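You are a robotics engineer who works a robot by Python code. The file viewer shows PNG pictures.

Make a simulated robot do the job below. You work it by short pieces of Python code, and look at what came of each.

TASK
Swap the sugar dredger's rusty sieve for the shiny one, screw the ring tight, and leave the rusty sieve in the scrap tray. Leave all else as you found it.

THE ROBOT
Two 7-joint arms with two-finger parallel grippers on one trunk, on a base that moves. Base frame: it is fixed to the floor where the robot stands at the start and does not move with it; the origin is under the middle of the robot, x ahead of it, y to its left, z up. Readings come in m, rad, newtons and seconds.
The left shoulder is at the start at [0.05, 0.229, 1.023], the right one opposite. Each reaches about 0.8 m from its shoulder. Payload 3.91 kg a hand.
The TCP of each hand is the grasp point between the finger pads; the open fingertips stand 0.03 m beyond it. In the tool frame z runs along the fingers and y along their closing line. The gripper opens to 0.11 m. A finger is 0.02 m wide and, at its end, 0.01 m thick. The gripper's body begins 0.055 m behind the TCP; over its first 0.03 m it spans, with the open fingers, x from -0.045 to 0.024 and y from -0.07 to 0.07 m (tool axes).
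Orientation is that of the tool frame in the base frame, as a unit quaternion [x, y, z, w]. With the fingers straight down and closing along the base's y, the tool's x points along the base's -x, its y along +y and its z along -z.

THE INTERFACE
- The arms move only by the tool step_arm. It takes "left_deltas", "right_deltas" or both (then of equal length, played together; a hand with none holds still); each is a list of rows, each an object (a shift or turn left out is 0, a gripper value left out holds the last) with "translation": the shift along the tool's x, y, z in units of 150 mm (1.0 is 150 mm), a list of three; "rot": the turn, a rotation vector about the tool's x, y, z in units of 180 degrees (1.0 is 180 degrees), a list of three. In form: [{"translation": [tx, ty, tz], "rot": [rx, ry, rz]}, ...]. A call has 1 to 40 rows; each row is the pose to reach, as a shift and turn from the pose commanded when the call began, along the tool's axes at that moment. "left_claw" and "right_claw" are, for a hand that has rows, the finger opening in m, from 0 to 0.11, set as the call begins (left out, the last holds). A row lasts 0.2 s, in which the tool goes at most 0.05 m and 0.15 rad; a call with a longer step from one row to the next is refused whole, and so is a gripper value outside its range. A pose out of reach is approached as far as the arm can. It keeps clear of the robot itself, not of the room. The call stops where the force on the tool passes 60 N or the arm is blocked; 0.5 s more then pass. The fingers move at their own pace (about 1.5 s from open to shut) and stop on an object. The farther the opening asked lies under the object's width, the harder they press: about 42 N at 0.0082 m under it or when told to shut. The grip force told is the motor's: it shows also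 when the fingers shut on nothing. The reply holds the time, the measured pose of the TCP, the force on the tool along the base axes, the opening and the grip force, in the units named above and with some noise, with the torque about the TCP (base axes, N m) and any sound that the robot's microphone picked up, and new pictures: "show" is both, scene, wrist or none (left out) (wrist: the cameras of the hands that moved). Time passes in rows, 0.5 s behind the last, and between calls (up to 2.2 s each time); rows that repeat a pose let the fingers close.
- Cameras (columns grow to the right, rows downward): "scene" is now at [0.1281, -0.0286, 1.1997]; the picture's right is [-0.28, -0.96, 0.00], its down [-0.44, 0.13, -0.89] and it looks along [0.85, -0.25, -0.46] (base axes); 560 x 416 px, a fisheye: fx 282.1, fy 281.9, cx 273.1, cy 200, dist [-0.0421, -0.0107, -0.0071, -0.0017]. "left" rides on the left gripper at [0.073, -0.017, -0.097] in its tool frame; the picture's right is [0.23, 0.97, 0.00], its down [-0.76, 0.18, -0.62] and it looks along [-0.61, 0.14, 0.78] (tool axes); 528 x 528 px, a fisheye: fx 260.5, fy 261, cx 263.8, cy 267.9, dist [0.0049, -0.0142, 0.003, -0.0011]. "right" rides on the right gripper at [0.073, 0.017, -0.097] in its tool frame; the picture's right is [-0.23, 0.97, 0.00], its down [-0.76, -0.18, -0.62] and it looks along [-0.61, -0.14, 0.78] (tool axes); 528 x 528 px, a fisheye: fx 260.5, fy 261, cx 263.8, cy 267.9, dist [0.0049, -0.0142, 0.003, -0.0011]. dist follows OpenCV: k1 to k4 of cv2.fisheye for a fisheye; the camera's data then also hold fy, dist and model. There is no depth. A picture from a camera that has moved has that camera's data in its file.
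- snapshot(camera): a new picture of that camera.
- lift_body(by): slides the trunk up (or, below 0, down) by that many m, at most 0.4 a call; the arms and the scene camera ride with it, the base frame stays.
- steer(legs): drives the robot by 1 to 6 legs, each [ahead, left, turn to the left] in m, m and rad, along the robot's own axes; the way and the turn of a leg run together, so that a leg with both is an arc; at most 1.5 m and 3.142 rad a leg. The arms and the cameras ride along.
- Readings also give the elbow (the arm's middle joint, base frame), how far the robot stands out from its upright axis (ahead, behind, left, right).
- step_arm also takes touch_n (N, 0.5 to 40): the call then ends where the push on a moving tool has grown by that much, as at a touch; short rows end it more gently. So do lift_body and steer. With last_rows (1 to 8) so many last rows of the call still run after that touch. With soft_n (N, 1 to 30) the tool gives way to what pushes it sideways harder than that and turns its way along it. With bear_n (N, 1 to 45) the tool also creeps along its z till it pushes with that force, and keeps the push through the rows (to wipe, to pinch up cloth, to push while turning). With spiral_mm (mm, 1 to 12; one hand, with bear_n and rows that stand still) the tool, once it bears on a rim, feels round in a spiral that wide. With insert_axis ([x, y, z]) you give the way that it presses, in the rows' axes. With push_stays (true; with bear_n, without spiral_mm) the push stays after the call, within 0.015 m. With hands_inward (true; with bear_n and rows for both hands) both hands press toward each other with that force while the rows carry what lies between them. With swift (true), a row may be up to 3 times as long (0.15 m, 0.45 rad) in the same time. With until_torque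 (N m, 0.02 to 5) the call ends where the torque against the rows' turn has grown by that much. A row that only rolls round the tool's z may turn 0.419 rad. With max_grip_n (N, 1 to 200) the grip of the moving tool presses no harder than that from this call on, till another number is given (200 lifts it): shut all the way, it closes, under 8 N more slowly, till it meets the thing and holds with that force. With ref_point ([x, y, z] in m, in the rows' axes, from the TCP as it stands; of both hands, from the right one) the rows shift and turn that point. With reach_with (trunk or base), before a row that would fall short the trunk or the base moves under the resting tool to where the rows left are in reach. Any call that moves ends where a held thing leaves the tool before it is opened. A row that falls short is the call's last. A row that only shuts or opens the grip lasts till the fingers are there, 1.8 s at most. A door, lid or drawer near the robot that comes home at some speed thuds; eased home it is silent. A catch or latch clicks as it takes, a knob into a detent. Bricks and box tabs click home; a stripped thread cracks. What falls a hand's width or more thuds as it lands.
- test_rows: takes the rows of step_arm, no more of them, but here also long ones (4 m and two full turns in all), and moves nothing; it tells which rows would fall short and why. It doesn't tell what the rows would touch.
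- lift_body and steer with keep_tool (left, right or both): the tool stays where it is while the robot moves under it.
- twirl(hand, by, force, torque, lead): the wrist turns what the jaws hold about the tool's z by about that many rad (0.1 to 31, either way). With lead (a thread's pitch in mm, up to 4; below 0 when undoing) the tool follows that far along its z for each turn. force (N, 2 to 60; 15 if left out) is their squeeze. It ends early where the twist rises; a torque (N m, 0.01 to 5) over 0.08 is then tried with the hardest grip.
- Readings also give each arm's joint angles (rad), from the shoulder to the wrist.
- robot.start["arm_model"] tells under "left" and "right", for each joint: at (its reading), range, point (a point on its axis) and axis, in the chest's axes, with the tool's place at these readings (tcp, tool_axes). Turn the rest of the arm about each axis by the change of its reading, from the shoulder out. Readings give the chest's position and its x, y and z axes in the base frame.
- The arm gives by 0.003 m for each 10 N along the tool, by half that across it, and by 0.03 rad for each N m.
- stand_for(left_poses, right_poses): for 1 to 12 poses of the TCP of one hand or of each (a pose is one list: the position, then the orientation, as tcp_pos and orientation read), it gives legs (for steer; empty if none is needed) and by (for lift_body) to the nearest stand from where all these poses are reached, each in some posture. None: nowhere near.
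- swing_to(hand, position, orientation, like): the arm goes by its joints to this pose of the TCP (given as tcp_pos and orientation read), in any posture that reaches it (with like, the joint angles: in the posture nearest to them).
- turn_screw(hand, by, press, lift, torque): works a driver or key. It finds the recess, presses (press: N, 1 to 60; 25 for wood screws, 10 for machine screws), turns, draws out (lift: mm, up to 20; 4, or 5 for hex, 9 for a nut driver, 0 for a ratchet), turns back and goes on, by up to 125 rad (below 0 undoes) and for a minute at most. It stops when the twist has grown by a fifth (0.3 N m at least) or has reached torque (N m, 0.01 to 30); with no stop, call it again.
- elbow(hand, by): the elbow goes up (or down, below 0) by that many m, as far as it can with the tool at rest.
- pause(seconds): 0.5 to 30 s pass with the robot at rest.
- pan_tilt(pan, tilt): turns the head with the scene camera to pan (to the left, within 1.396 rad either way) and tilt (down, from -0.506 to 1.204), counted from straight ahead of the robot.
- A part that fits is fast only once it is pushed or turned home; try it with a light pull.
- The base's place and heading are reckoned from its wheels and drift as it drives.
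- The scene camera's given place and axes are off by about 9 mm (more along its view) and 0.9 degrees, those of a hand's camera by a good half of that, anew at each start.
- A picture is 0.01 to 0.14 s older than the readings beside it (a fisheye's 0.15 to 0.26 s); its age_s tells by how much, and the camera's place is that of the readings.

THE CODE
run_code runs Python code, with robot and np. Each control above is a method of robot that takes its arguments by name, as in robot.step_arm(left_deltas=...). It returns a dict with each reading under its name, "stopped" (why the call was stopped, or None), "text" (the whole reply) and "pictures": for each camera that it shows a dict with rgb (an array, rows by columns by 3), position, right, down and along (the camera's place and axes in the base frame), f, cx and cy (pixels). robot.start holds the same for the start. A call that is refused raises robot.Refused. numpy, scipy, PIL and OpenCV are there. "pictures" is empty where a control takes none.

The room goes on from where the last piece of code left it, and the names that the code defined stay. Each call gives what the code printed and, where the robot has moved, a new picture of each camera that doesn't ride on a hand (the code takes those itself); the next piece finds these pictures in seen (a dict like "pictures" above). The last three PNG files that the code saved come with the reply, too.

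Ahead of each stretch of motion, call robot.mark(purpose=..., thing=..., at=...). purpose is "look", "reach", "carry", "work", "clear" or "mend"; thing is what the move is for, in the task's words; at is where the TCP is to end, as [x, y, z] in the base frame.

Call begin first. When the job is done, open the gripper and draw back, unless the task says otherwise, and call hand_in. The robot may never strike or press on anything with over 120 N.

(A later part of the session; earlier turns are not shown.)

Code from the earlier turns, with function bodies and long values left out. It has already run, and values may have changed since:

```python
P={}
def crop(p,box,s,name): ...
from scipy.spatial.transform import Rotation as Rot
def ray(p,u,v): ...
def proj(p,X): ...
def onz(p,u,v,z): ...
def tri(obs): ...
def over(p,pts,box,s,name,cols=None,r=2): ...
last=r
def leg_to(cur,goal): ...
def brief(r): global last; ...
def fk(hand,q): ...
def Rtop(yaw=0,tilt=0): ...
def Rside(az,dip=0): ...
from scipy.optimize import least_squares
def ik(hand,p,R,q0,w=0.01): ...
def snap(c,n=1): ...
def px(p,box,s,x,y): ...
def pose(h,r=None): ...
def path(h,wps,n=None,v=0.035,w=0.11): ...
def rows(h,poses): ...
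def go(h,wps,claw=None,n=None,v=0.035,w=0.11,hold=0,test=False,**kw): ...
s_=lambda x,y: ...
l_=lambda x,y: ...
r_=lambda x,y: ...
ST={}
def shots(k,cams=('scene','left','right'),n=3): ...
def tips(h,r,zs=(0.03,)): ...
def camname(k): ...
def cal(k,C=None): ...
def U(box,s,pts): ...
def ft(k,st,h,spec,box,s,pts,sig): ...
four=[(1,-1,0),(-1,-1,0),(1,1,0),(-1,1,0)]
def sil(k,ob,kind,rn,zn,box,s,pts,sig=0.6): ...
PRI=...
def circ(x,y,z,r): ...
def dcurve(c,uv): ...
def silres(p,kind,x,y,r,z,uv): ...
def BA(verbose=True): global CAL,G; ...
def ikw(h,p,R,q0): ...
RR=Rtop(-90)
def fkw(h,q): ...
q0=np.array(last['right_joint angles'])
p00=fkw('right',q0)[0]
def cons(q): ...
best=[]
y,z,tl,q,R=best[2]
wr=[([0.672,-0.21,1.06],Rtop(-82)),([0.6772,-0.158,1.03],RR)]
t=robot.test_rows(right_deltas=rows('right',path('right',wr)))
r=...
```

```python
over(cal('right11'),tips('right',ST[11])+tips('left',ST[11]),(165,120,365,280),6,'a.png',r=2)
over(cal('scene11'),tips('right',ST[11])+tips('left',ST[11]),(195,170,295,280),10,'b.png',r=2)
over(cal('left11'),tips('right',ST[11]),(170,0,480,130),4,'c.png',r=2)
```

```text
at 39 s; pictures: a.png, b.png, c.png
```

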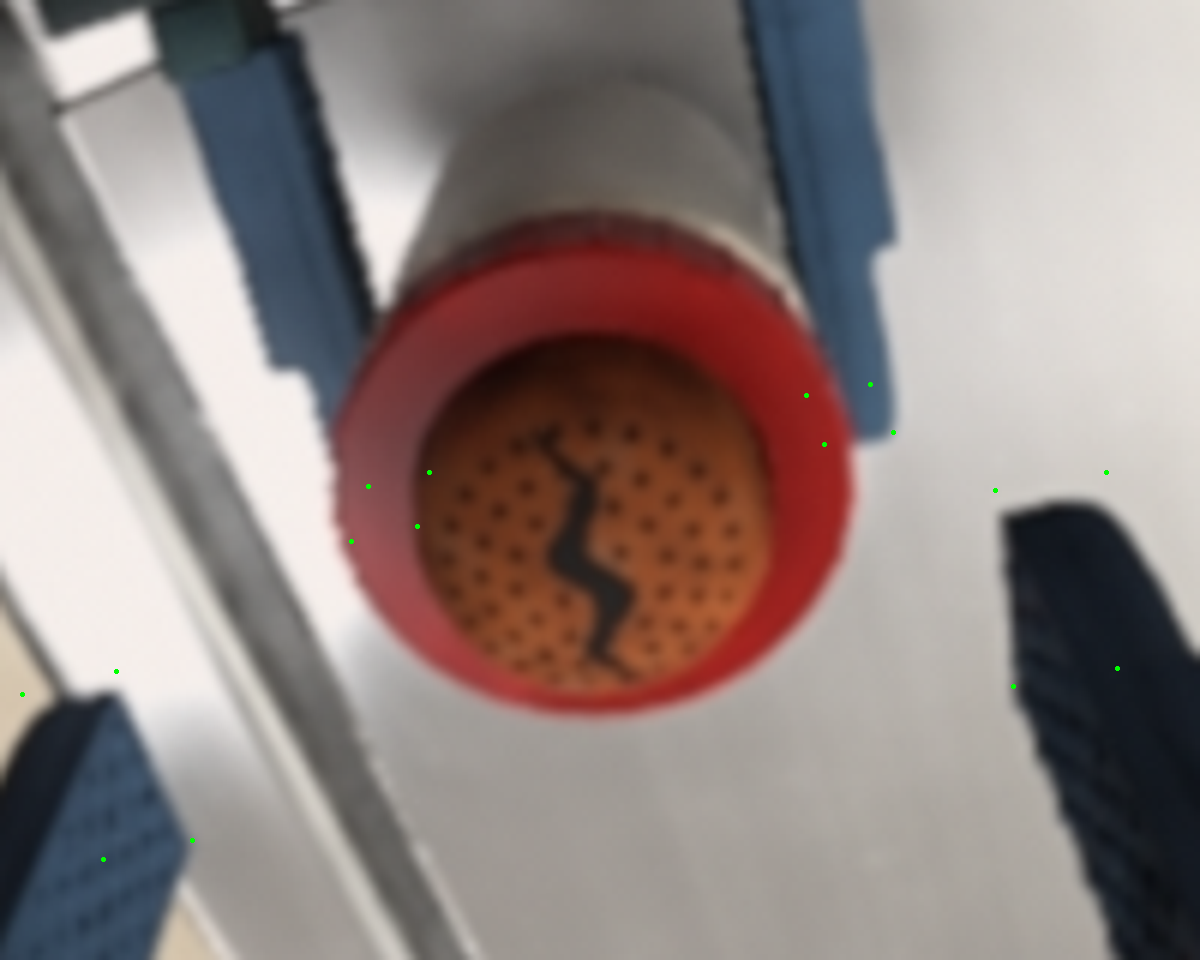

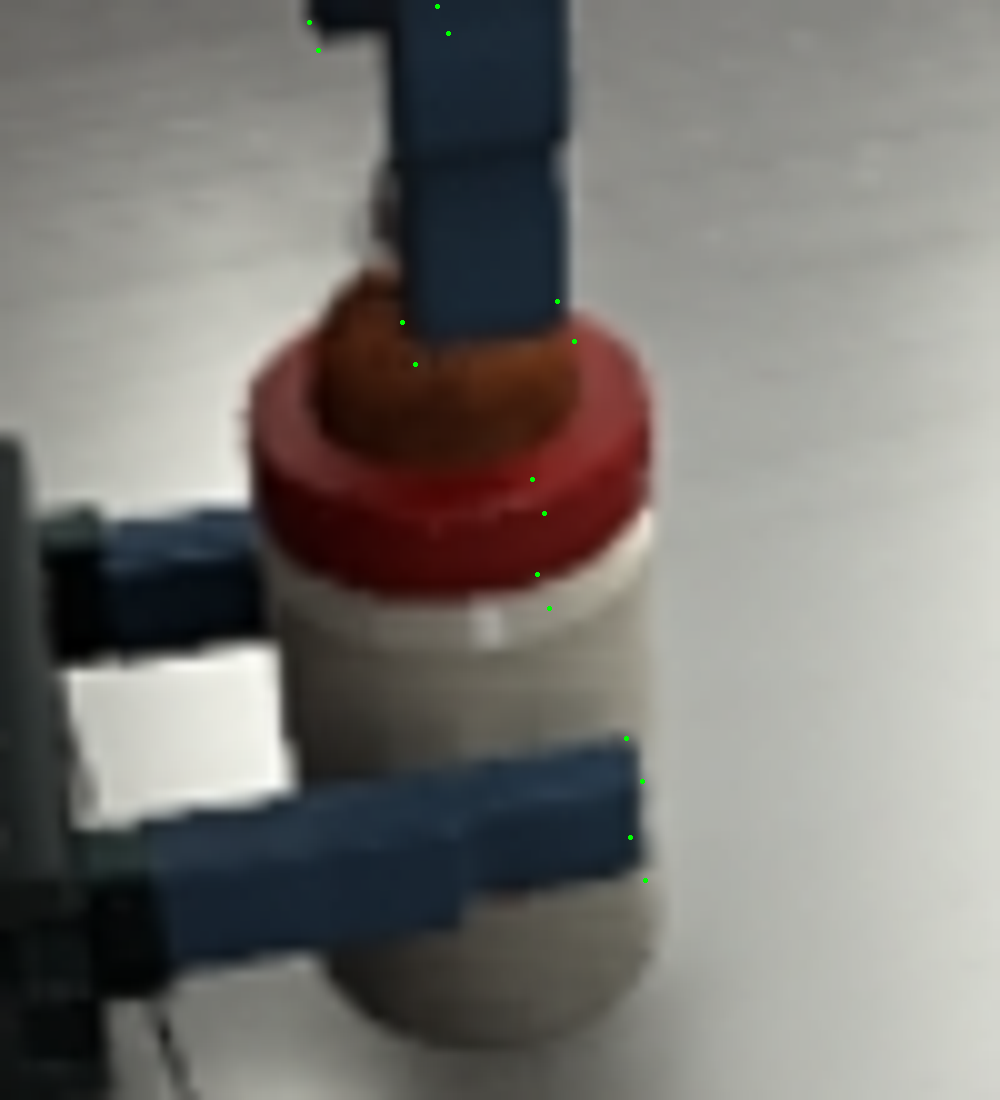

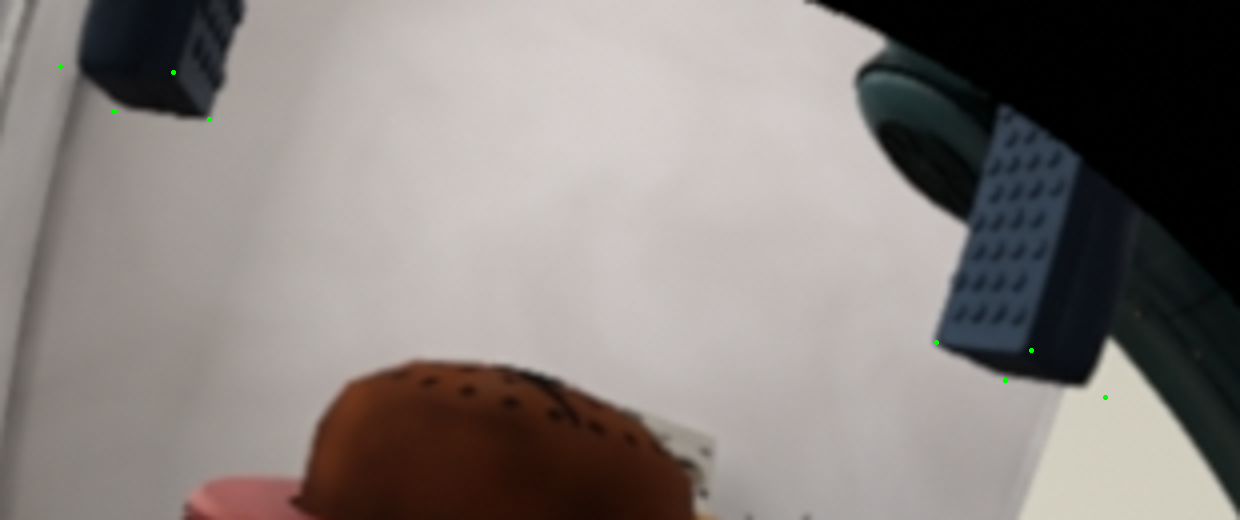

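```python
ft('left11',11,'right',four,(170,0),4,[(1022,349),(934,343),(178,74),(208,119)],0.7)
ft('right11',11,'right',four,(165,120),6,[(118,692),(189,845),(1002,513),(1017,688)],0.6)
ft('scene11',11,'right',[(0,-1,0.008)],(195,170),10,[(490,338)],0.6)
b=(165,120)
sil('right11','e','circ','rr','zt',b,6,[(335,520),(380,622),(480,695),(590,716),(720,686),(820,592),(854,480)])
sil('right11','e','circ','rr','zb',b,6,[(450,262),(590,210),(720,248)])
b=(160,0)
sil('left11','e','circ','rr','zb',b,4,[(280,712),(350,744),(450,778),(550,801),(650,815),(710,812)])
sil('left11','e','circ','rr','zt',b,4,[(290,477),(300,541),(400,573),(500,601),(620,634),(730,660),(760,606)],1.2)
sil('left11','e','side','rr',None,b,4,[(213,575),(786,730)],1.0)
sil('left11','e','side','rb',None,b,4,[(182,780),(168,880),(710,895),(680,965)])
sil('left11','e','side','rd',None,b,4,[(347,480),(355,440),(722,578),(733,530)])
sil('left11','e','circ','rb','zs',b,4,[(230,786),(300,828),(600,900),(680,895)],1.0)
b=(195,170)
sil('scene11','e','side','rr',None,b,10,[(248,440),(653,430)])
sil('scene11','e','circ','rr','zb',b,10,[(320,570),(420,597),(520,586),(600,548)])
sil('scene11','e','circ','rb','z0',b,10,[(360,1005),(430,1040),(500,1047),(580,1027)])
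PRI.update(e_x=(0.6767,0.0005),e_y=(-0.158,0.02),rd=(0.019,0.01),rb=(0.030,0.0004))
BA()
print(tri([(cal('right11'),452.5,170),(cal('left9'),62.5,184),(cal('scene8'),240,190)]))
crop(P['left9'],(35,160,95,215),16,'a.png');crop(P['right11'],(420,140,480,200),16,'b.png');crop(P['left11'],(0,190,50,255),16,'c.png')
```

```text
{'scene': array([-0.0006,  0.0002,  0.0113, -0.0012, -0.0006, -0.0135]), 'left': array([ 0.0035,  0.0022,  0.0032,  0.0019, -0.0053, -0.0063]), 'right': array([ 0.002 , -0.0018,  0.0068, -0.0041,  0.0074, -0.0047])}
{'zt_': (0.0292, 0.0003), 'hx': (0.0093, 0.0001), 'd_x': (0.6773, 0.0002), 'd_y': (-0.1576, 0.0004), 'rb': (0.0296, 0.0001), 'rr': (0.0294, 0.0001), 'z0': (0.8533, 0.0005), 'zs': (0.9359, 0.0003), 'zb': (0.9447, 0.0002), 'zt': (0.9593, 0.0002), 'e_x': (0.6771, 0.0002), 'e_y': (-0.1583, 0.0003), 'rd': (0.0189, 0.0002)}
{'corner': array([ 0.5873, -0.0726,  0.8501]), 'seam': array([ 0.5918, -0.1092,  0.8519]), 'crack': array([ 0.6775, -0.1582,  0.9781])}
left9left [-2.5  0.6]
left9left [-2.  -0.5]
scene8left [-0.7 -3.5]
seamscene8 [-0.7 -2.8]
seamleft9 [2.  0.2]
left9drbNone [ 0.4 -0.2  1.2  0.2 -0.7 -2.5]
left9drrNone [0.1 2.9]
left9drrzt [ 2.7  0.1  0.8  0.7  0.6 -0.1  2.5]
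right11errzb [-2.1  0.3 -0.9]
left11errNone [0.8 2.1]
(array([ 0.8995, -0.1927,  0.8645]), [0.0008052574256411483, 0.0008555276673931844, 0.0007706090535336626])
at 39 s; pictures: a.png, b.png, c.png
```

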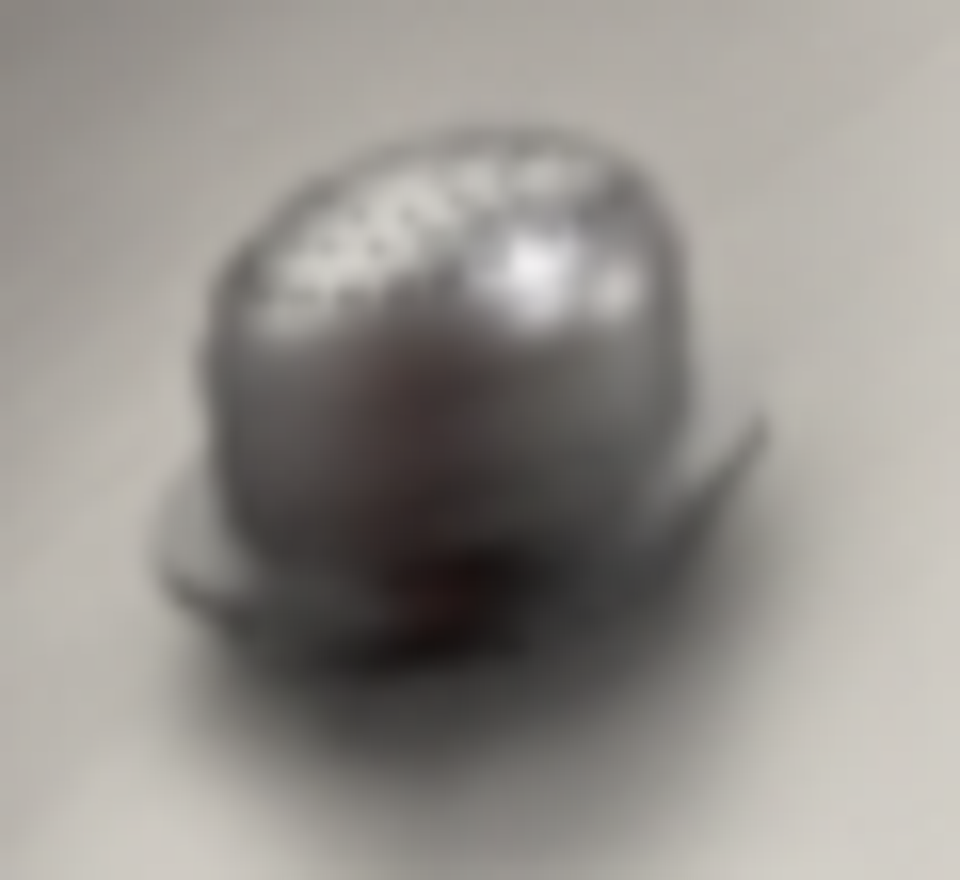

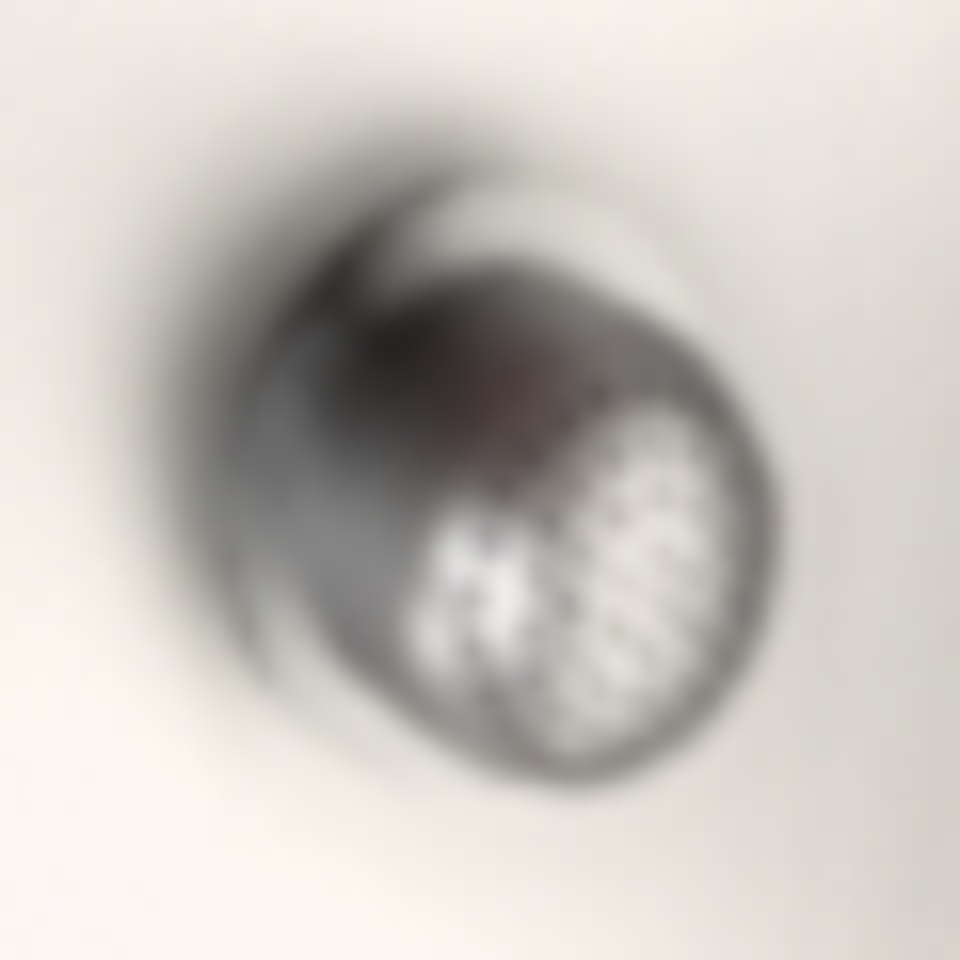

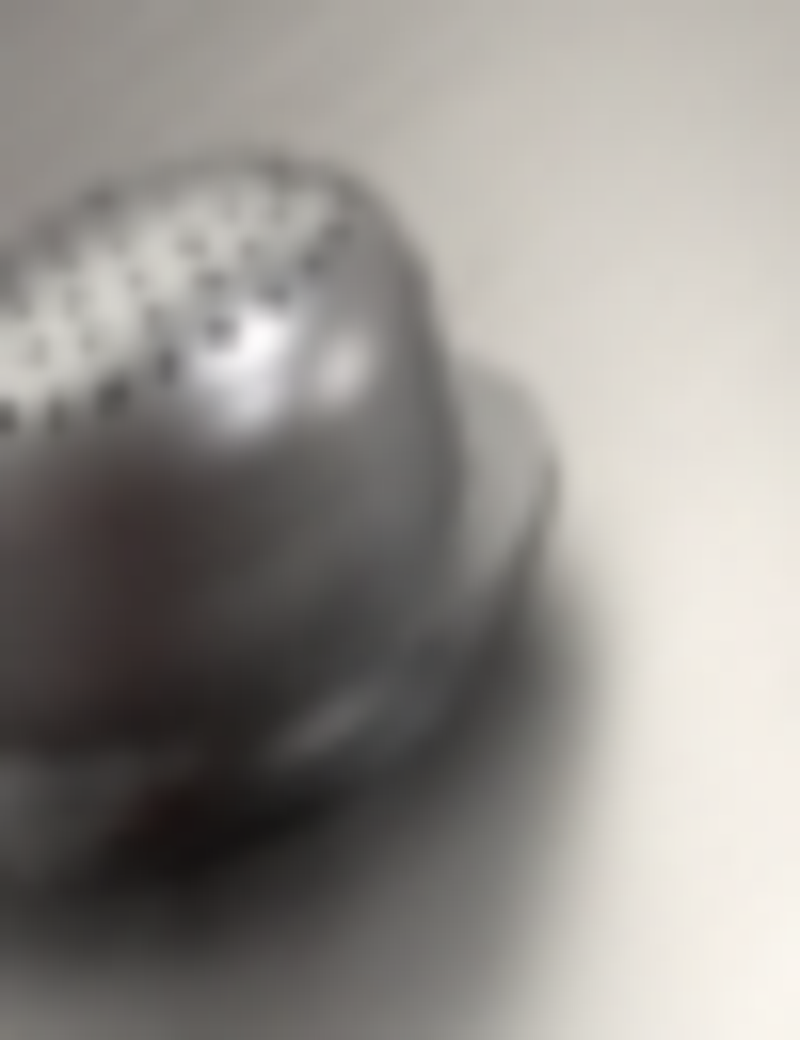

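```python
DX,DY=0.6770,-0.1583
robot.mark(purpose="reach",thing="ring",at=[DX,DY,0.976])
r=go('right',[([DX,DY,0.976],RR)],claw=0.07,v=0.02)
shots(12,n=2)
p,_=pose('right')
if np.hypot(p[0]-DX,p[1]-DY)<0.0012:
    robot.mark(purpose="work",thing="ring",at=[DX,DY,0.982])
    r=robot.twirl(hand='right',by=-16,force=25,torque=1.5,lead=-3);brief(r)
    print(r['right_joint angles'])
    shots(13)
    crop(P['right13'],(0,0,528,528),2,'a.png');crop(P['left13'],(160,0,420,260),4,'b.png')
crop(P['left12'],(160,0,420,260),4,'c.png')
```

```text
t 40.6 stopped None base [0.2009, -0.0819, 0.015] chest z 1.0234
  left [0.6767, -0.1472, 0.9043] [0.5, -0.498, 0.501, 0.502] F [-0.4, 0.4, 0.0] T [0.0, -0.03, -0.02] w 0.0595 g 41.5
  right [0.6795, -0.1579, 0.98] [0.708, 0.706, 0.001, -0.001] F [-0.2, 0.9, 0.7] T [0.01, 0.0, 0.0] w 0.0702 g 0.1
   right joints allow a turn about the tool's z of : [3.84, -2.443]
at 41 s; pictures: scene, c.png
```

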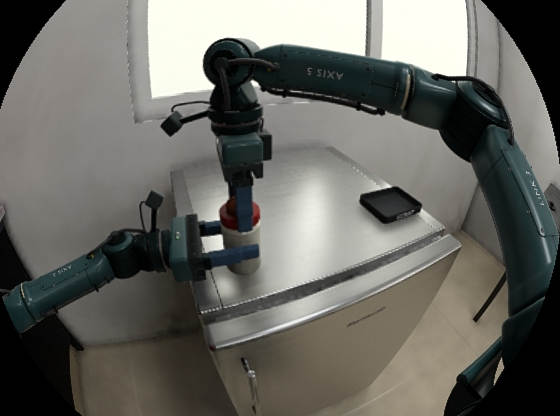

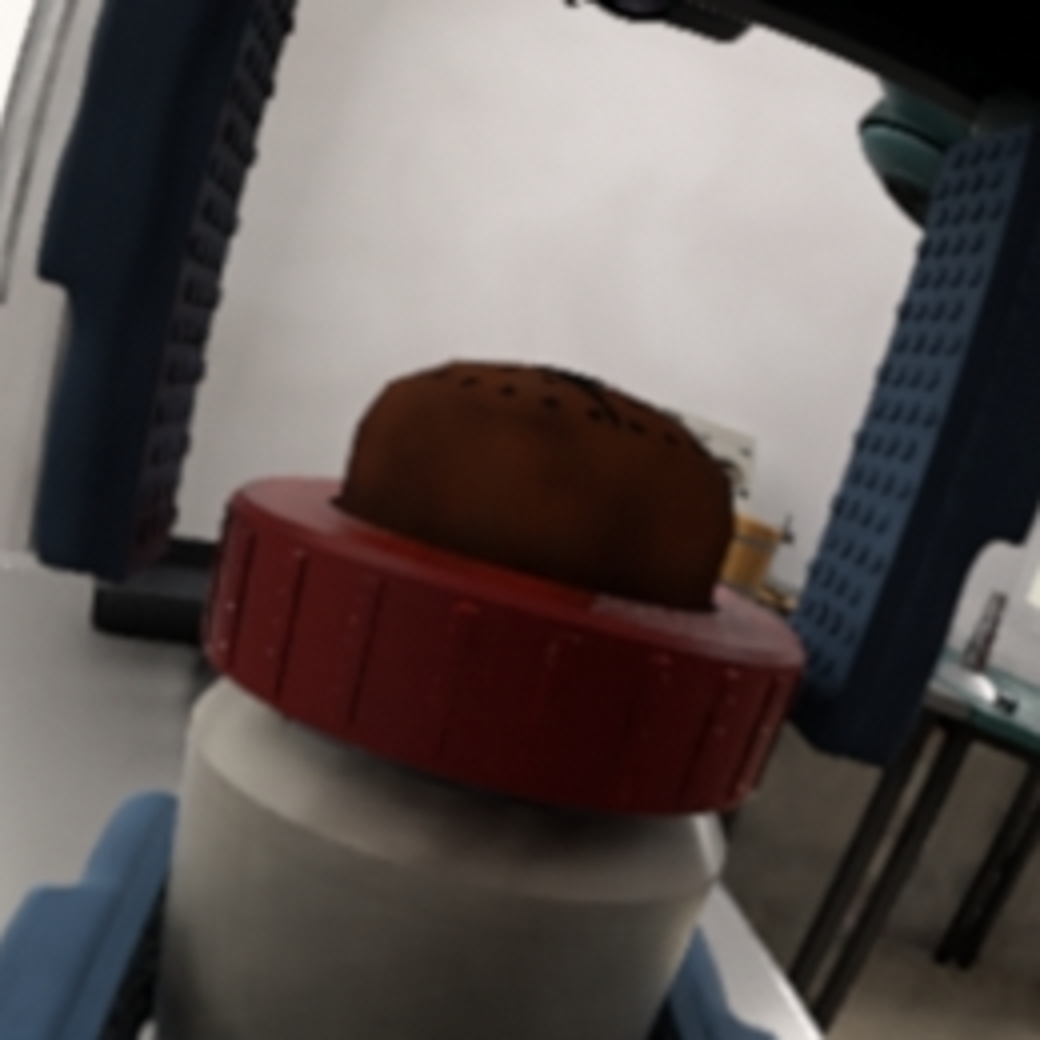

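```python
def camT(p): return np.array(p['position']),Rot.from_matrix(np.stack([p['right'],p['down'],p['along']],1))
MOUNT={}
for h,ks in (('left',(8,9,10,11,12)),('right',(8,9,10))):
    o=[];Rs=[]
    for k in ks:
        p,R=pose(h,ST[k]);c,C=camT(P[h+str(k)]);o.append(R.inv().apply(c-p));Rs.append(R.inv()*C)
    print(h,np.array(o));MOUNT[h]=(np.array([0.073,-0.017 if h=='left' else 0.017,-0.097]),Rot.concatenate(Rs).mean())
def tool_of(h,pic):
    c,C=camT(pic);R=C*MOUNT[h][1].inv();return c-R.apply(MOUNT[h][0]),R
def live(h): return tool_of(h,robot.snapshot(camera=h)['pictures'][h])
for k in(9,10,11,12):
    for h in('left','right'):
        p,R=tool_of(h,P[h+str(k)]);print(k,h,p,R.as_quat(),pose(h,ST[k])[0])
p,R=live('right');print(p,R.as_quat())
```

```text
left [[ 0.0721 -0.018  -0.0974]
 [ 0.073  -0.0174 -0.0994]
 [ 0.0732 -0.0182 -0.0964]
 [ 0.0733 -0.0183 -0.0962]
 [ 0.0734 -0.0182 -0.0962]]
right [[ 0.074   0.0171 -0.0965]
 [ 0.074   0.017  -0.0966]
 [ 0.074   0.0171 -0.0965]]
9 left [ 0.6764 -0.0574  0.91  ] [ 0.5018 -0.5008  0.4999  0.4976] [ 0.6759 -0.0598  0.9101]
9 right [ 0.5914 -0.3612  1.1598] [ 0.009  -1.     -0.     -0.0001] [ 0.5924 -0.3612  1.1602]
10 left [ 0.678  -0.148   0.9047] [ 0.4992 -0.4982  0.501   0.5016] [ 0.6767 -0.1472  0.9043]
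10 right [ 0.5915 -0.3611  1.1597] [ 0.009 -1.    -0.    -0.   ] [ 0.5925 -0.3612  1.1602]
11 left [ 0.678  -0.1481  0.9046] [ 0.4992 -0.4982  0.501   0.5016] [ 0.6767 -0.1473  0.9043]
11 right [ 0.6749 -0.1568  1.0289] [-0.7052 -0.7091  0.0008 -0.0007] [ 0.6749 -0.1569  1.0294]
12 left [ 0.6779 -0.148   0.9047] [ 0.4992 -0.4982  0.501   0.5015] [ 0.6767 -0.1472  0.9043]
12 right [ 0.6794 -0.1587  0.9781] [-0.7066 -0.7076 -0.0012  0.0003] [ 0.6795 -0.1579  0.98  ]
[ 0.6794 -0.1587  0.9781] [-0.7066 -0.7076 -0.0012  0.0003]
at 41 s; pictures: none, as the robot has not moved
```

```python
ST0={k:dict(v) for k,v in ST.items()}
def fixst(k):
    s=dict(ST[k])
    for h in('left','right'):
        if h+str(k) in P:
            p,R=tool_of(h,P[h+str(k)]);s[h+'_tcp_pos']=p;s[h+'_orientation']=R.as_quat()
    ST[k]=s
ft('left12',12,'right',[(1,1,0),(1,-1,0)],(160,0),4,[(128,580),(815,745)],1.0)
BA()
for k in ST: fixst(k)
BA()
over(cal('left12'),tips('right',ST[12])+tips('right',ST0[12]),(150,90,410,220),5,'a.png',cols=[(0,255,0)]*8+[(255,255,0)]*8)
```

```text
{'scene': array([-0.0006,  0.    ,  0.0112, -0.0016, -0.0006, -0.0135]), 'left': array([ 0.0034,  0.0022,  0.003 ,  0.0015, -0.0051, -0.0058]), 'right': array([ 0.002 , -0.0017,  0.0067, -0.0038,  0.0073, -0.0046])}
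{'zt_': (0.0291, 0.0002), 'hx': (0.0092, 0.0001), 'd_x': (0.6773, 0.0002), 'd_y': (-0.1576, 0.0004), 'rb': (0.0296, 0.0001), 'rr': (0.0294, 0.0001), 'z0': (0.8533, 0.0005), 'zs': (0.9359, 0.0003), 'zb': (0.9447, 0.0002), 'zt': (0.9594, 0.0002), 'e_x': (0.6772, 0.0002), 'e_y': (-0.1582, 0.0003), 'rd': (0.0189, 0.0002)}
{'corner': array([ 0.5873, -0.0726,  0.8501]), 'seam': array([ 0.5918, -0.1091,  0.8518]), 'crack': array([ 0.6775, -0.1582,  0.9782])}
left9left [-2.5  0.6]
left9left [-2.  -0.6]
scene8left [-0.7 -3.5]
left12right [-2.3 -0.3]
seamscene8 [-0.7 -2.7]
seamleft9 [2.  0.2]
left9drbNone [ 0.4 -0.2  1.2  0.2 -0.7 -2.5]
left9drrNone [0.1 3. ]
left9drrzt [ 2.7  0.1  0.9  0.7  0.6 -0.1  2.5]
right11errzb [-2.1  0.2 -1. ]
left11errNone [0.9 2.2]
{'scene': array([-0.0001,  0.0011,  0.0114, -0.001 , -0.0024, -0.0096]), 'left': array([ 0.0025,  0.0031,  0.0036,  0.0024, -0.0035, -0.0012]), 'right': array([ 0.0017, -0.0031,  0.0072, -0.006 ,  0.0087, -0.0035])}
{'zt_': (0.0297, 0.0003), 'hx': (0.0091, 0.0001), 'd_x': (0.6775, 0.0002), 'd_y': (-0.1573, 0.0004), 'rb': (0.0296, 0.0002), 'rr': (0.0294, 0.0001), 'z0': (0.8525, 0.0005), 'zs': (0.9349, 0.0003), 'zb': (0.9437, 0.0002), 'zt': (0.9583, 0.0002), 'e_x': (0.6775, 0.0002), 'e_y': (-0.1578, 0.0003), 'rd': (0.0188, 0.0002)}
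{'corner': array([ 0.5877, -0.0719,  0.8492]), 'seam': array([ 0.5923, -0.1085,  0.8509]), 'crack': array([ 0.6776, -0.1579,  0.9776])}
left9left [-0.9  1.9]
scene8left [-0.  -4.1]
left12right [-1.2  2.9]
left12right [-1.   2.2]
seamscene8 [-0.6 -2.8]
seamleft9 [2.3 0.1]
left9drbNone [ 0.2 -0.3  1.4  0.3 -0.7 -2.6]
left9drrNone [-0.3  3.2]
left9drrzt [ 2.9 -0.2  0.7  0.6  0.6 -0.   2.5]
right11errzb [-2.1  0.1 -1.3]
left11errNone [0.8 1.9]
at 41 s; pictures: a.png
```

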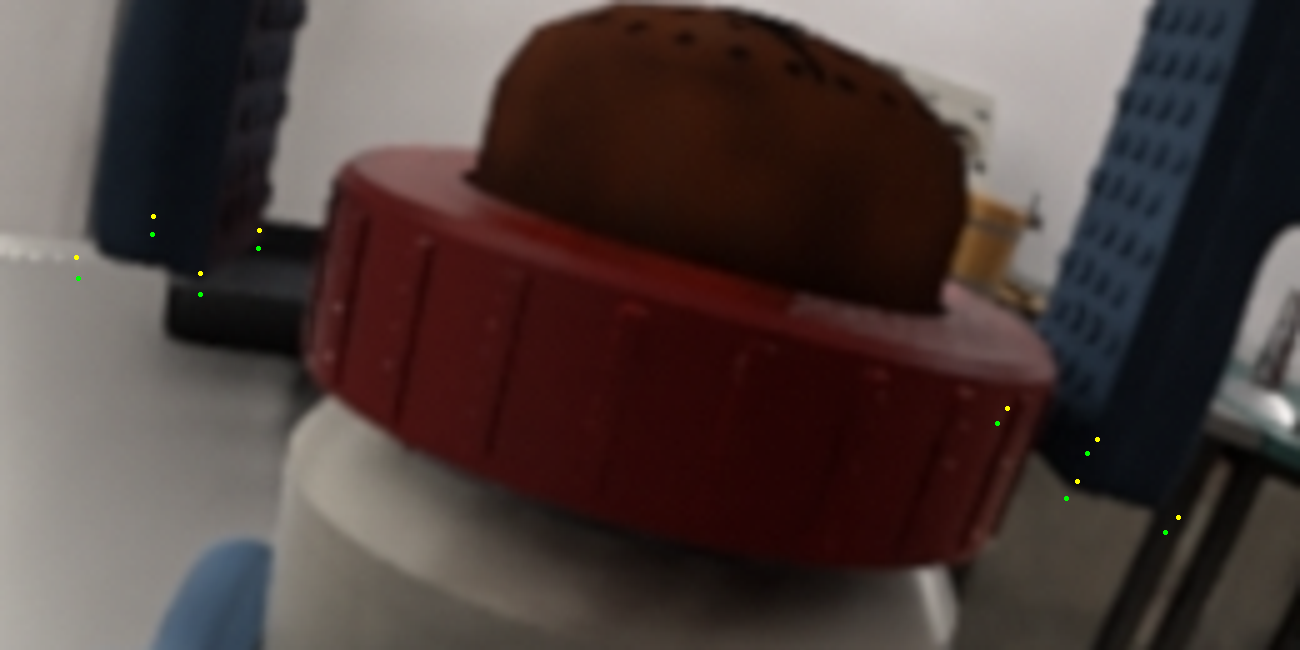

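```python
def shots(k,cams=('scene','left','right'),n=3):
    ST[k]=last;ST0[k]=dict(last)
    for c in cams: P[c+str(k)]=snap(c,n)
    fixst(k)
    if 'right' in cams: print('  cam-derived right',ST[k]['right_tcp_pos'],ST[k]['right_orientation'])
def nudge(h,d,**kw):
    p,R=pose(h);return go(h,[(p+np.array(d),R)],**kw)
r=nudge('right',[-0.0021,0.0003,-0.003],n=2,claw=0.066)
robot.mark(purpose="work",thing="ring",at=[DX,DY,0.982])
r=robot.twirl(hand='right',by=-16,force=25,torque=1.5,lead=-3);brief(r)
print(r['right_joint angles'])
shots(13)
crop(P['right13'],(0,0,528,528),2,'a.png');crop(P['left13'],(160,0,420,260),4,'b.png')
```

```text
t 41.5 stopped None base [0.2009, -0.0819, 0.015] chest z 1.0234
  left [0.6767, -0.1472, 0.9043] [0.5, -0.498, 0.501, 0.501] F [-0.5, 0.1, -0.8] T [0.03, -0.03, -0.07] w 0.0595 g 41.4
  right [0.6761, -0.1575, 0.9728] [0.708, 0.706, 0.001, -0.001] F [-0.6, 0.1, -0.4] T [-0.01, 0.0, -0.01] w 0.0659 g 0.1
   right joints allow a turn about the tool's z of : [3.84, -2.443]
t 74.2 stopped it has come off its thread and is still held base [0.2009, -0.0819, 0.015] chest z 1.0219
  left [0.6767, -0.1472, 0.9043] [0.499, -0.497, 0.502, 0.502] F [1.0, 0.9, 0.0] T [0.01, 0.0, -0.02] w 0.0595 g 41.1
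  right [0.6763, -0.1568, 0.9848] [-0.256, 0.967, 0.002, 0.0] F [-0.7, 0.5, 0.4] T [-0.03, 0.0, 0.02] w 0.0594 g 22.9
   fingers rolled : -14.661
   strokes : 6
[1.819, 0.417, -1.429, 1.489, -1.356, 1.822, -2.527]
  cam-derived right [ 0.6777 -0.1579  0.9857] [ 0.2569 -0.9664 -0.0019  0.    ]
at 74 s; pictures: scene, a.png, b.png
```

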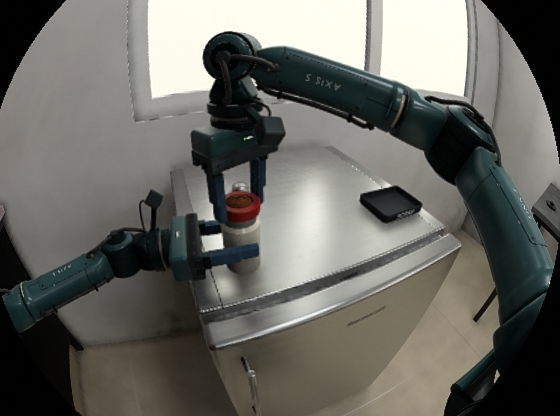

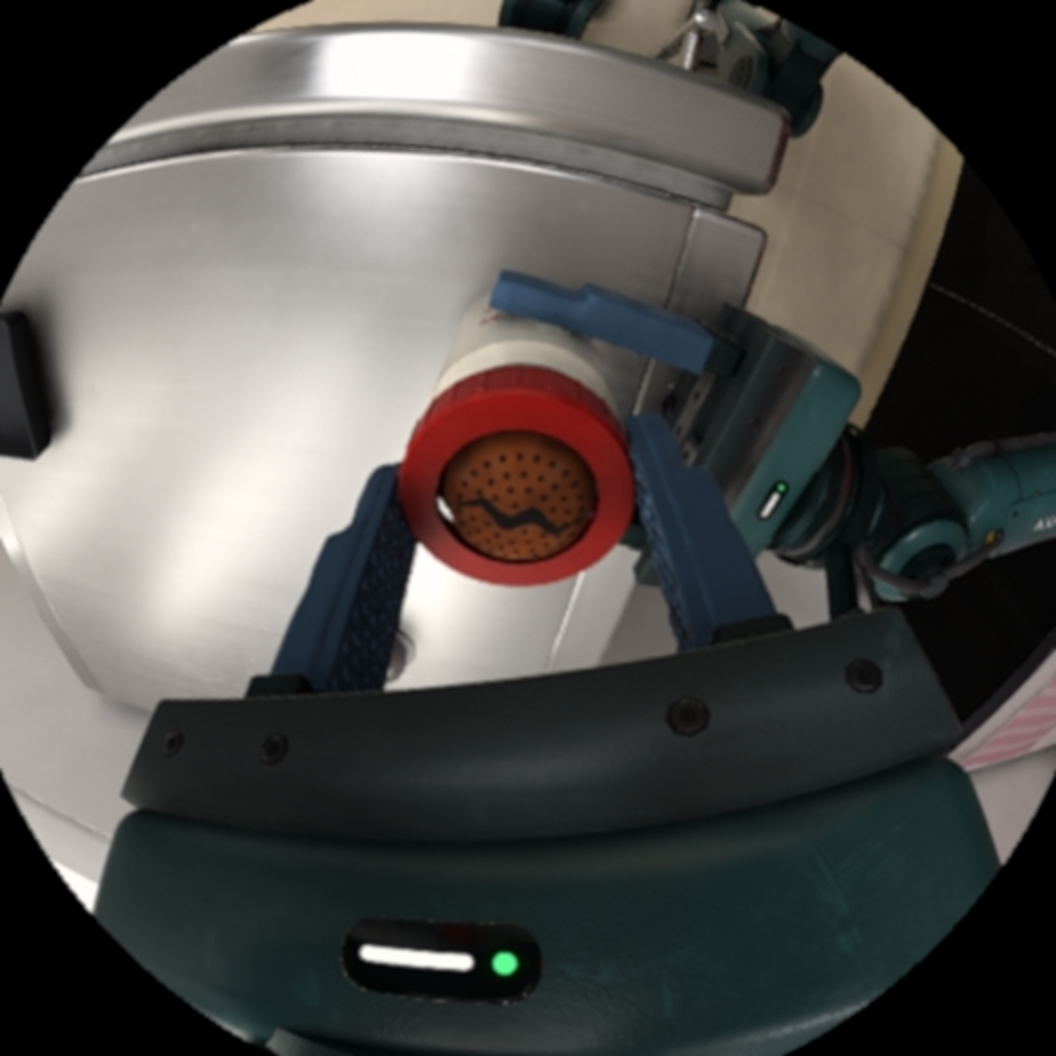

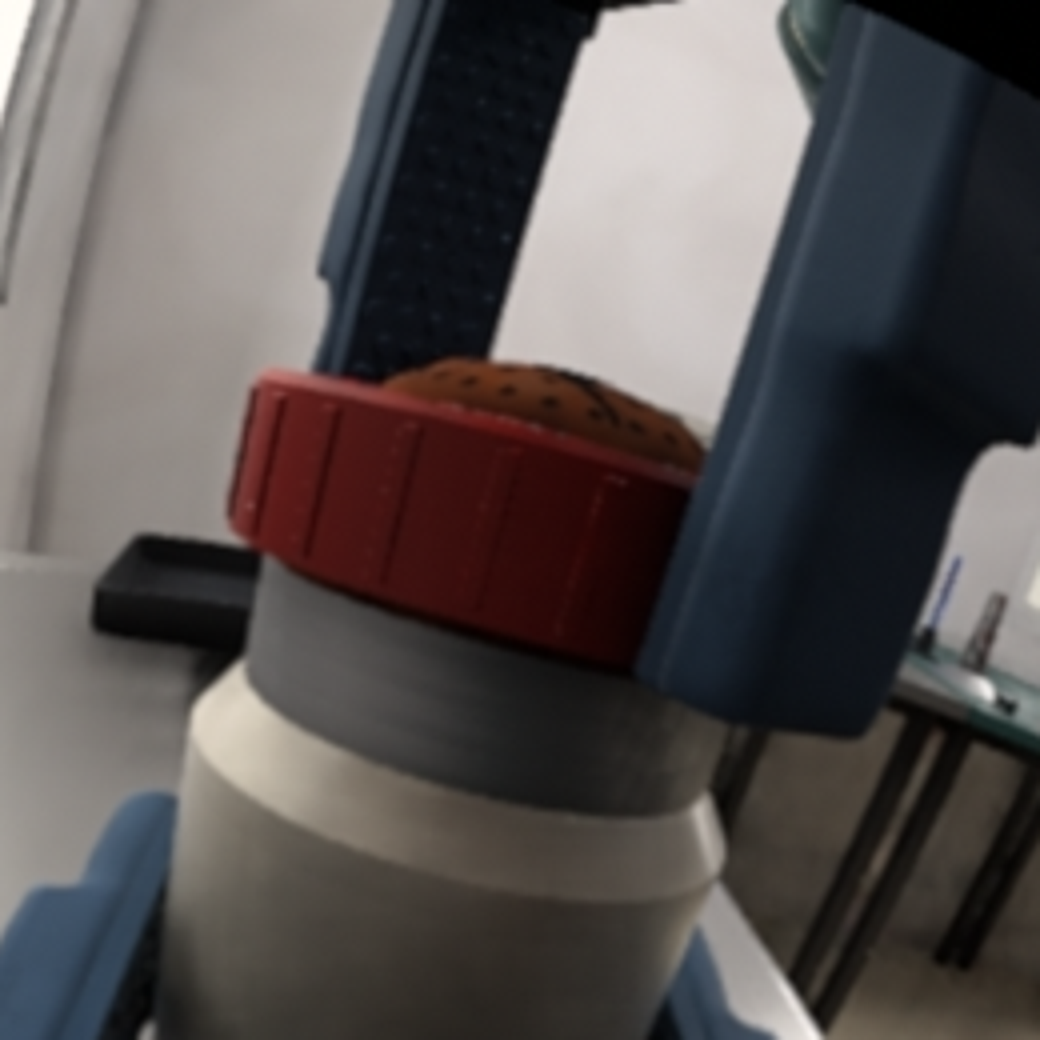

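```python
p,R=pose('right');RINGOFF=(p.copy(),R)
park=np.array([0.668,-0.32,0.8825])
robot.mark(purpose="carry",thing="ring",at=park.tolist())
wr=[(p+[0,0,0.028],R),(p+[0,-0.012,0.048],R),([0.671,-0.26,1.02],Rtop(15)),([0.668,-0.32,0.94],Rtop(5)),(park+[0,0,0.01],Rtop(5))]
t=robot.test_rows(right_deltas=rows('right',path('right',wr,v=0.028)));print(t['text'])
if 'every row' in t['text']:
    r=go('right',wr,v=0.028)
    if not r['stopped']:
        r=nudge('right',[0,0,-0.016],n=8,touch_n=3)
shots(14)
crop(P['right14'],(0,0,528,528),2,'a.png');crop(P['left14'],(160,40,420,300),4,'b.png');crop(P['scene14'],(200,160,420,300),5,'c.png')
```

```text
every row is in reach
t 77.4 stopped None base [0.2009, -0.0819, 0.015] chest z 1.0225
  left [0.6767, -0.1471, 0.9043] [0.499, -0.498, 0.501, 0.502] F [-0.1, -0.7, 0.1] T [0.0, 0.03, 0.02] w 0.0595 g 41.4
  right [0.6706, -0.3202, 0.8935] [-0.045, 0.999, -0.003, 0.0] F [0.7, -0.8, 0.2] T [-0.01, 0.01, 0.01] w 0.0591 g 40.8
   right joints allow a turn about the tool's z of : [5.411, -0.524]
t 79.7 stopped stopped in row 8 (right hand): the force on the tool changed by as much as was asked; the commanded pose now lies on the row's line, as far along as the tool got base [0.2009, -0.0819, 0.015] chest z 1.0224
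  left [0.677, -0.1467, 0.9038] [0.499, -0.497, 0.501, 0.502] F [0.7, 0.0, 0.1] T [-0.01, -0.01, 0.01] w 0.0595 g 41.6
  right [0.6697, -0.3208, 0.8801] [-0.045, 0.999, -0.003, 0.0] F [0.4, 0.4, 0.1] T [0.0, -0.02, 0.04] w 0.0591 g 40.3
   right joints allow a turn about the tool's z of : [5.411, -0.524]
   stopped in row 8 (right hand) : the force on the tool changed by as much as was asked; the commanded pose now lies on the row's line, as far along as the tool got
  cam-derived right [ 0.6685 -0.3204  0.8792] [ 0.047  -0.9989  0.0023  0.0005]
at 80 s; pictures: scene, a.png, b.png, c.png
```

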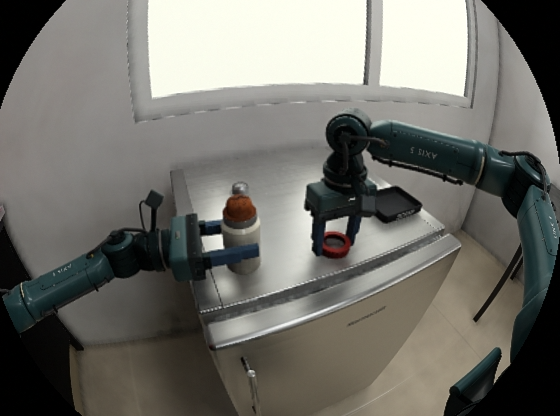

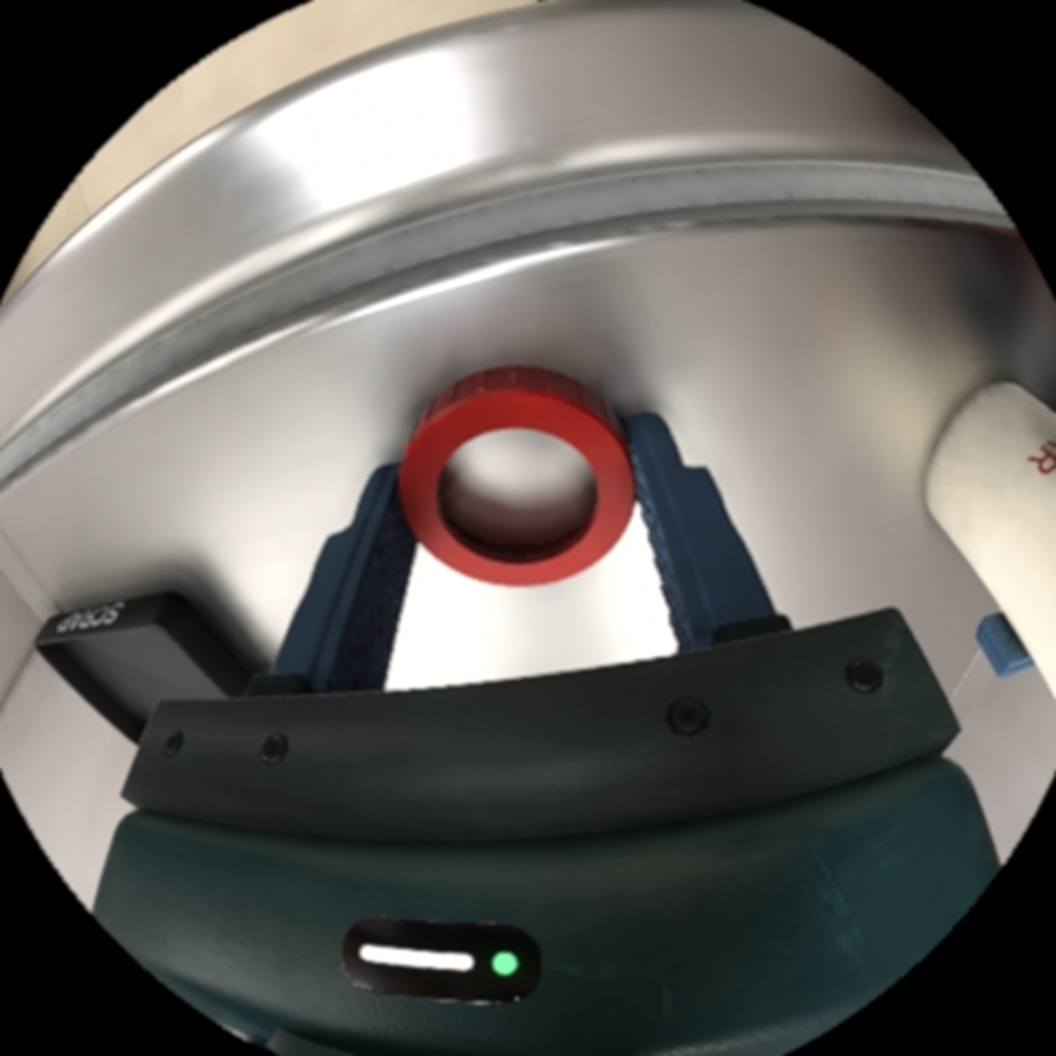

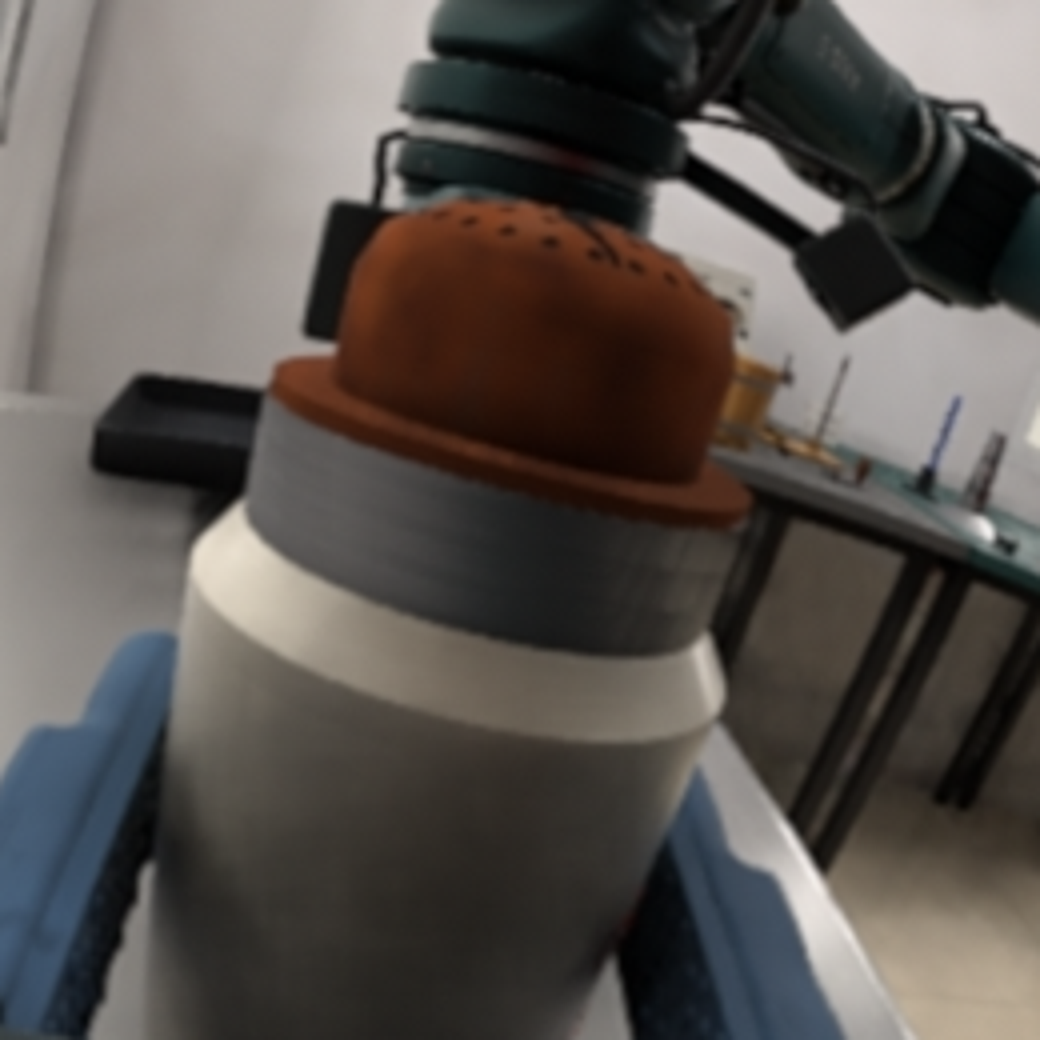

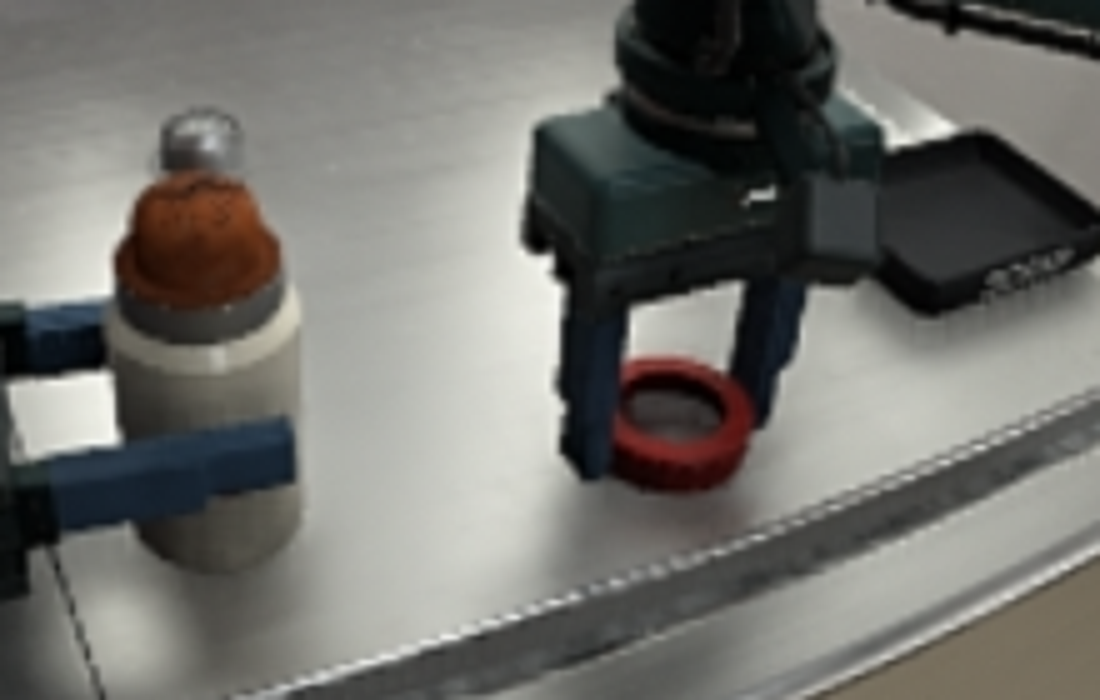

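```python
def fitc(p,items,init,fix={}):
    names=[n for n in init]
    def f(x):
        g=dict(zip(names,x));g.update(fix)
        return np.concatenate([silres(pp if pp is not None else p,kind,g['x'],g['y'],g[rn],g.get(zn),uv) for pp,kind,rn,zn,uv in items])
    s=least_squares(f,[init[n] for n in names],x_scale=1e-3);return dict(zip(names,s.x.round(4))),s.fun.round(1)
LREF=cal('left11');b=(160,40)
print(fitc(LREF,[(None,'side','rn',None,U(b,4,[(252,460),(262,415),(718,605),(734,550)])),
 (None,'circ','rf','zfb',U(b,4,[(310,421),(400,459),(500,490),(600,515),(700,531)])),
 (None,'circ','rf','zft',U(b,4,[(300,356),(274,372),(751,500),(720,470),(400,436),(600,494)])),
 (None,'circ','rn','znb',U(b,4,[(300,564),(400,610),(500,639),(620,657)]))],dict(rn=.026,rf=.026,zfb=.955,zft=.957,znb=.942),dict(x=G['e_x'],y=G['e_y'])))
PARK=(pose('right')[0].copy(),pose('right')[1])
robot.mark(purpose="clear",thing="ring",at=(PARK[0]+[0,0,0.05]).tolist())
r=robot.step_arm(right_deltas=[{}],right_claw=0.072);brief(r)
robot.mark(purpose="reach",thing="rusty sieve",at=[DX,DY,0.990])
p,R=pose('right');RS=Rtop(0)
wr=[(p+[0,0,0.05],R),([0.672,-0.27,1.01],RS),([DX,-0.18,1.035],RS),([DX,DY,1.018],RS)]
r=go('right',wr)
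shots(15)
crop(P['right15'],(0,0,528,528),2,'a.png');crop(P['scene15'],(200,160,420,300),5,'c.png')
```

```text
({'rn': 0.025, 'rf': 0.0247, 'zfb': 0.9536, 'zft': 0.9555, 'znb': 0.9412}, array([ 0.4, -0. ,  0.4, -0.7, -0.6, -0.1,  0.1,  0.2,  0.3,  0.8, -0.2,
       -0.1, -0.2, -0.1,  0.5, -0.5,  0. ,  0.1,  0.3]))
t 80.2 stopped None base [0.2009, -0.0819, 0.015] chest z 1.0225
  left [0.677, -0.1467, 0.9038] [0.499, -0.497, 0.501, 0.503] F [-0.1, -0.9, 0.7] T [-0.03, -0.01, 0.01] w 0.0595 g 41.9
  right [0.6692, -0.3195, 0.8801] [-0.045, 0.999, -0.003, 0.0] F [-0.1, -0.6, 0.2] T [0.02, -0.04, -0.01] w 0.0721 g 0.0
   left_mean force : [-0.15, 0.0, -0.08]
   right_mean force : [0.04, 0.03, -0.3]
   right joints allow a turn about the tool's z of : [5.411, -0.524]
t 82.8 stopped None base [0.2009, -0.0819, 0.015] chest z 1.0226
  left [0.6771, -0.1468, 0.9038] [0.499, -0.498, 0.501, 0.502] F [0.8, 0.2, 0.0] T [-0.02, 0.02, -0.05] w 0.0595 g 41.2
  right [0.6757, -0.1605, 1.0191] [0.0, 1.0, 0.002, 0.001] F [0.8, 0.1, -0.8] T [0.0, -0.04, 0.01] w 0.0721 g 0.0
   right joints allow a turn about the tool's z of : [5.411, -0.873]
  cam-derived right [ 0.6763 -0.1606  1.0183] [ 0.001  -1.     -0.0011 -0.0022]
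at 83 s; pictures: scene, a.png, c.png
```

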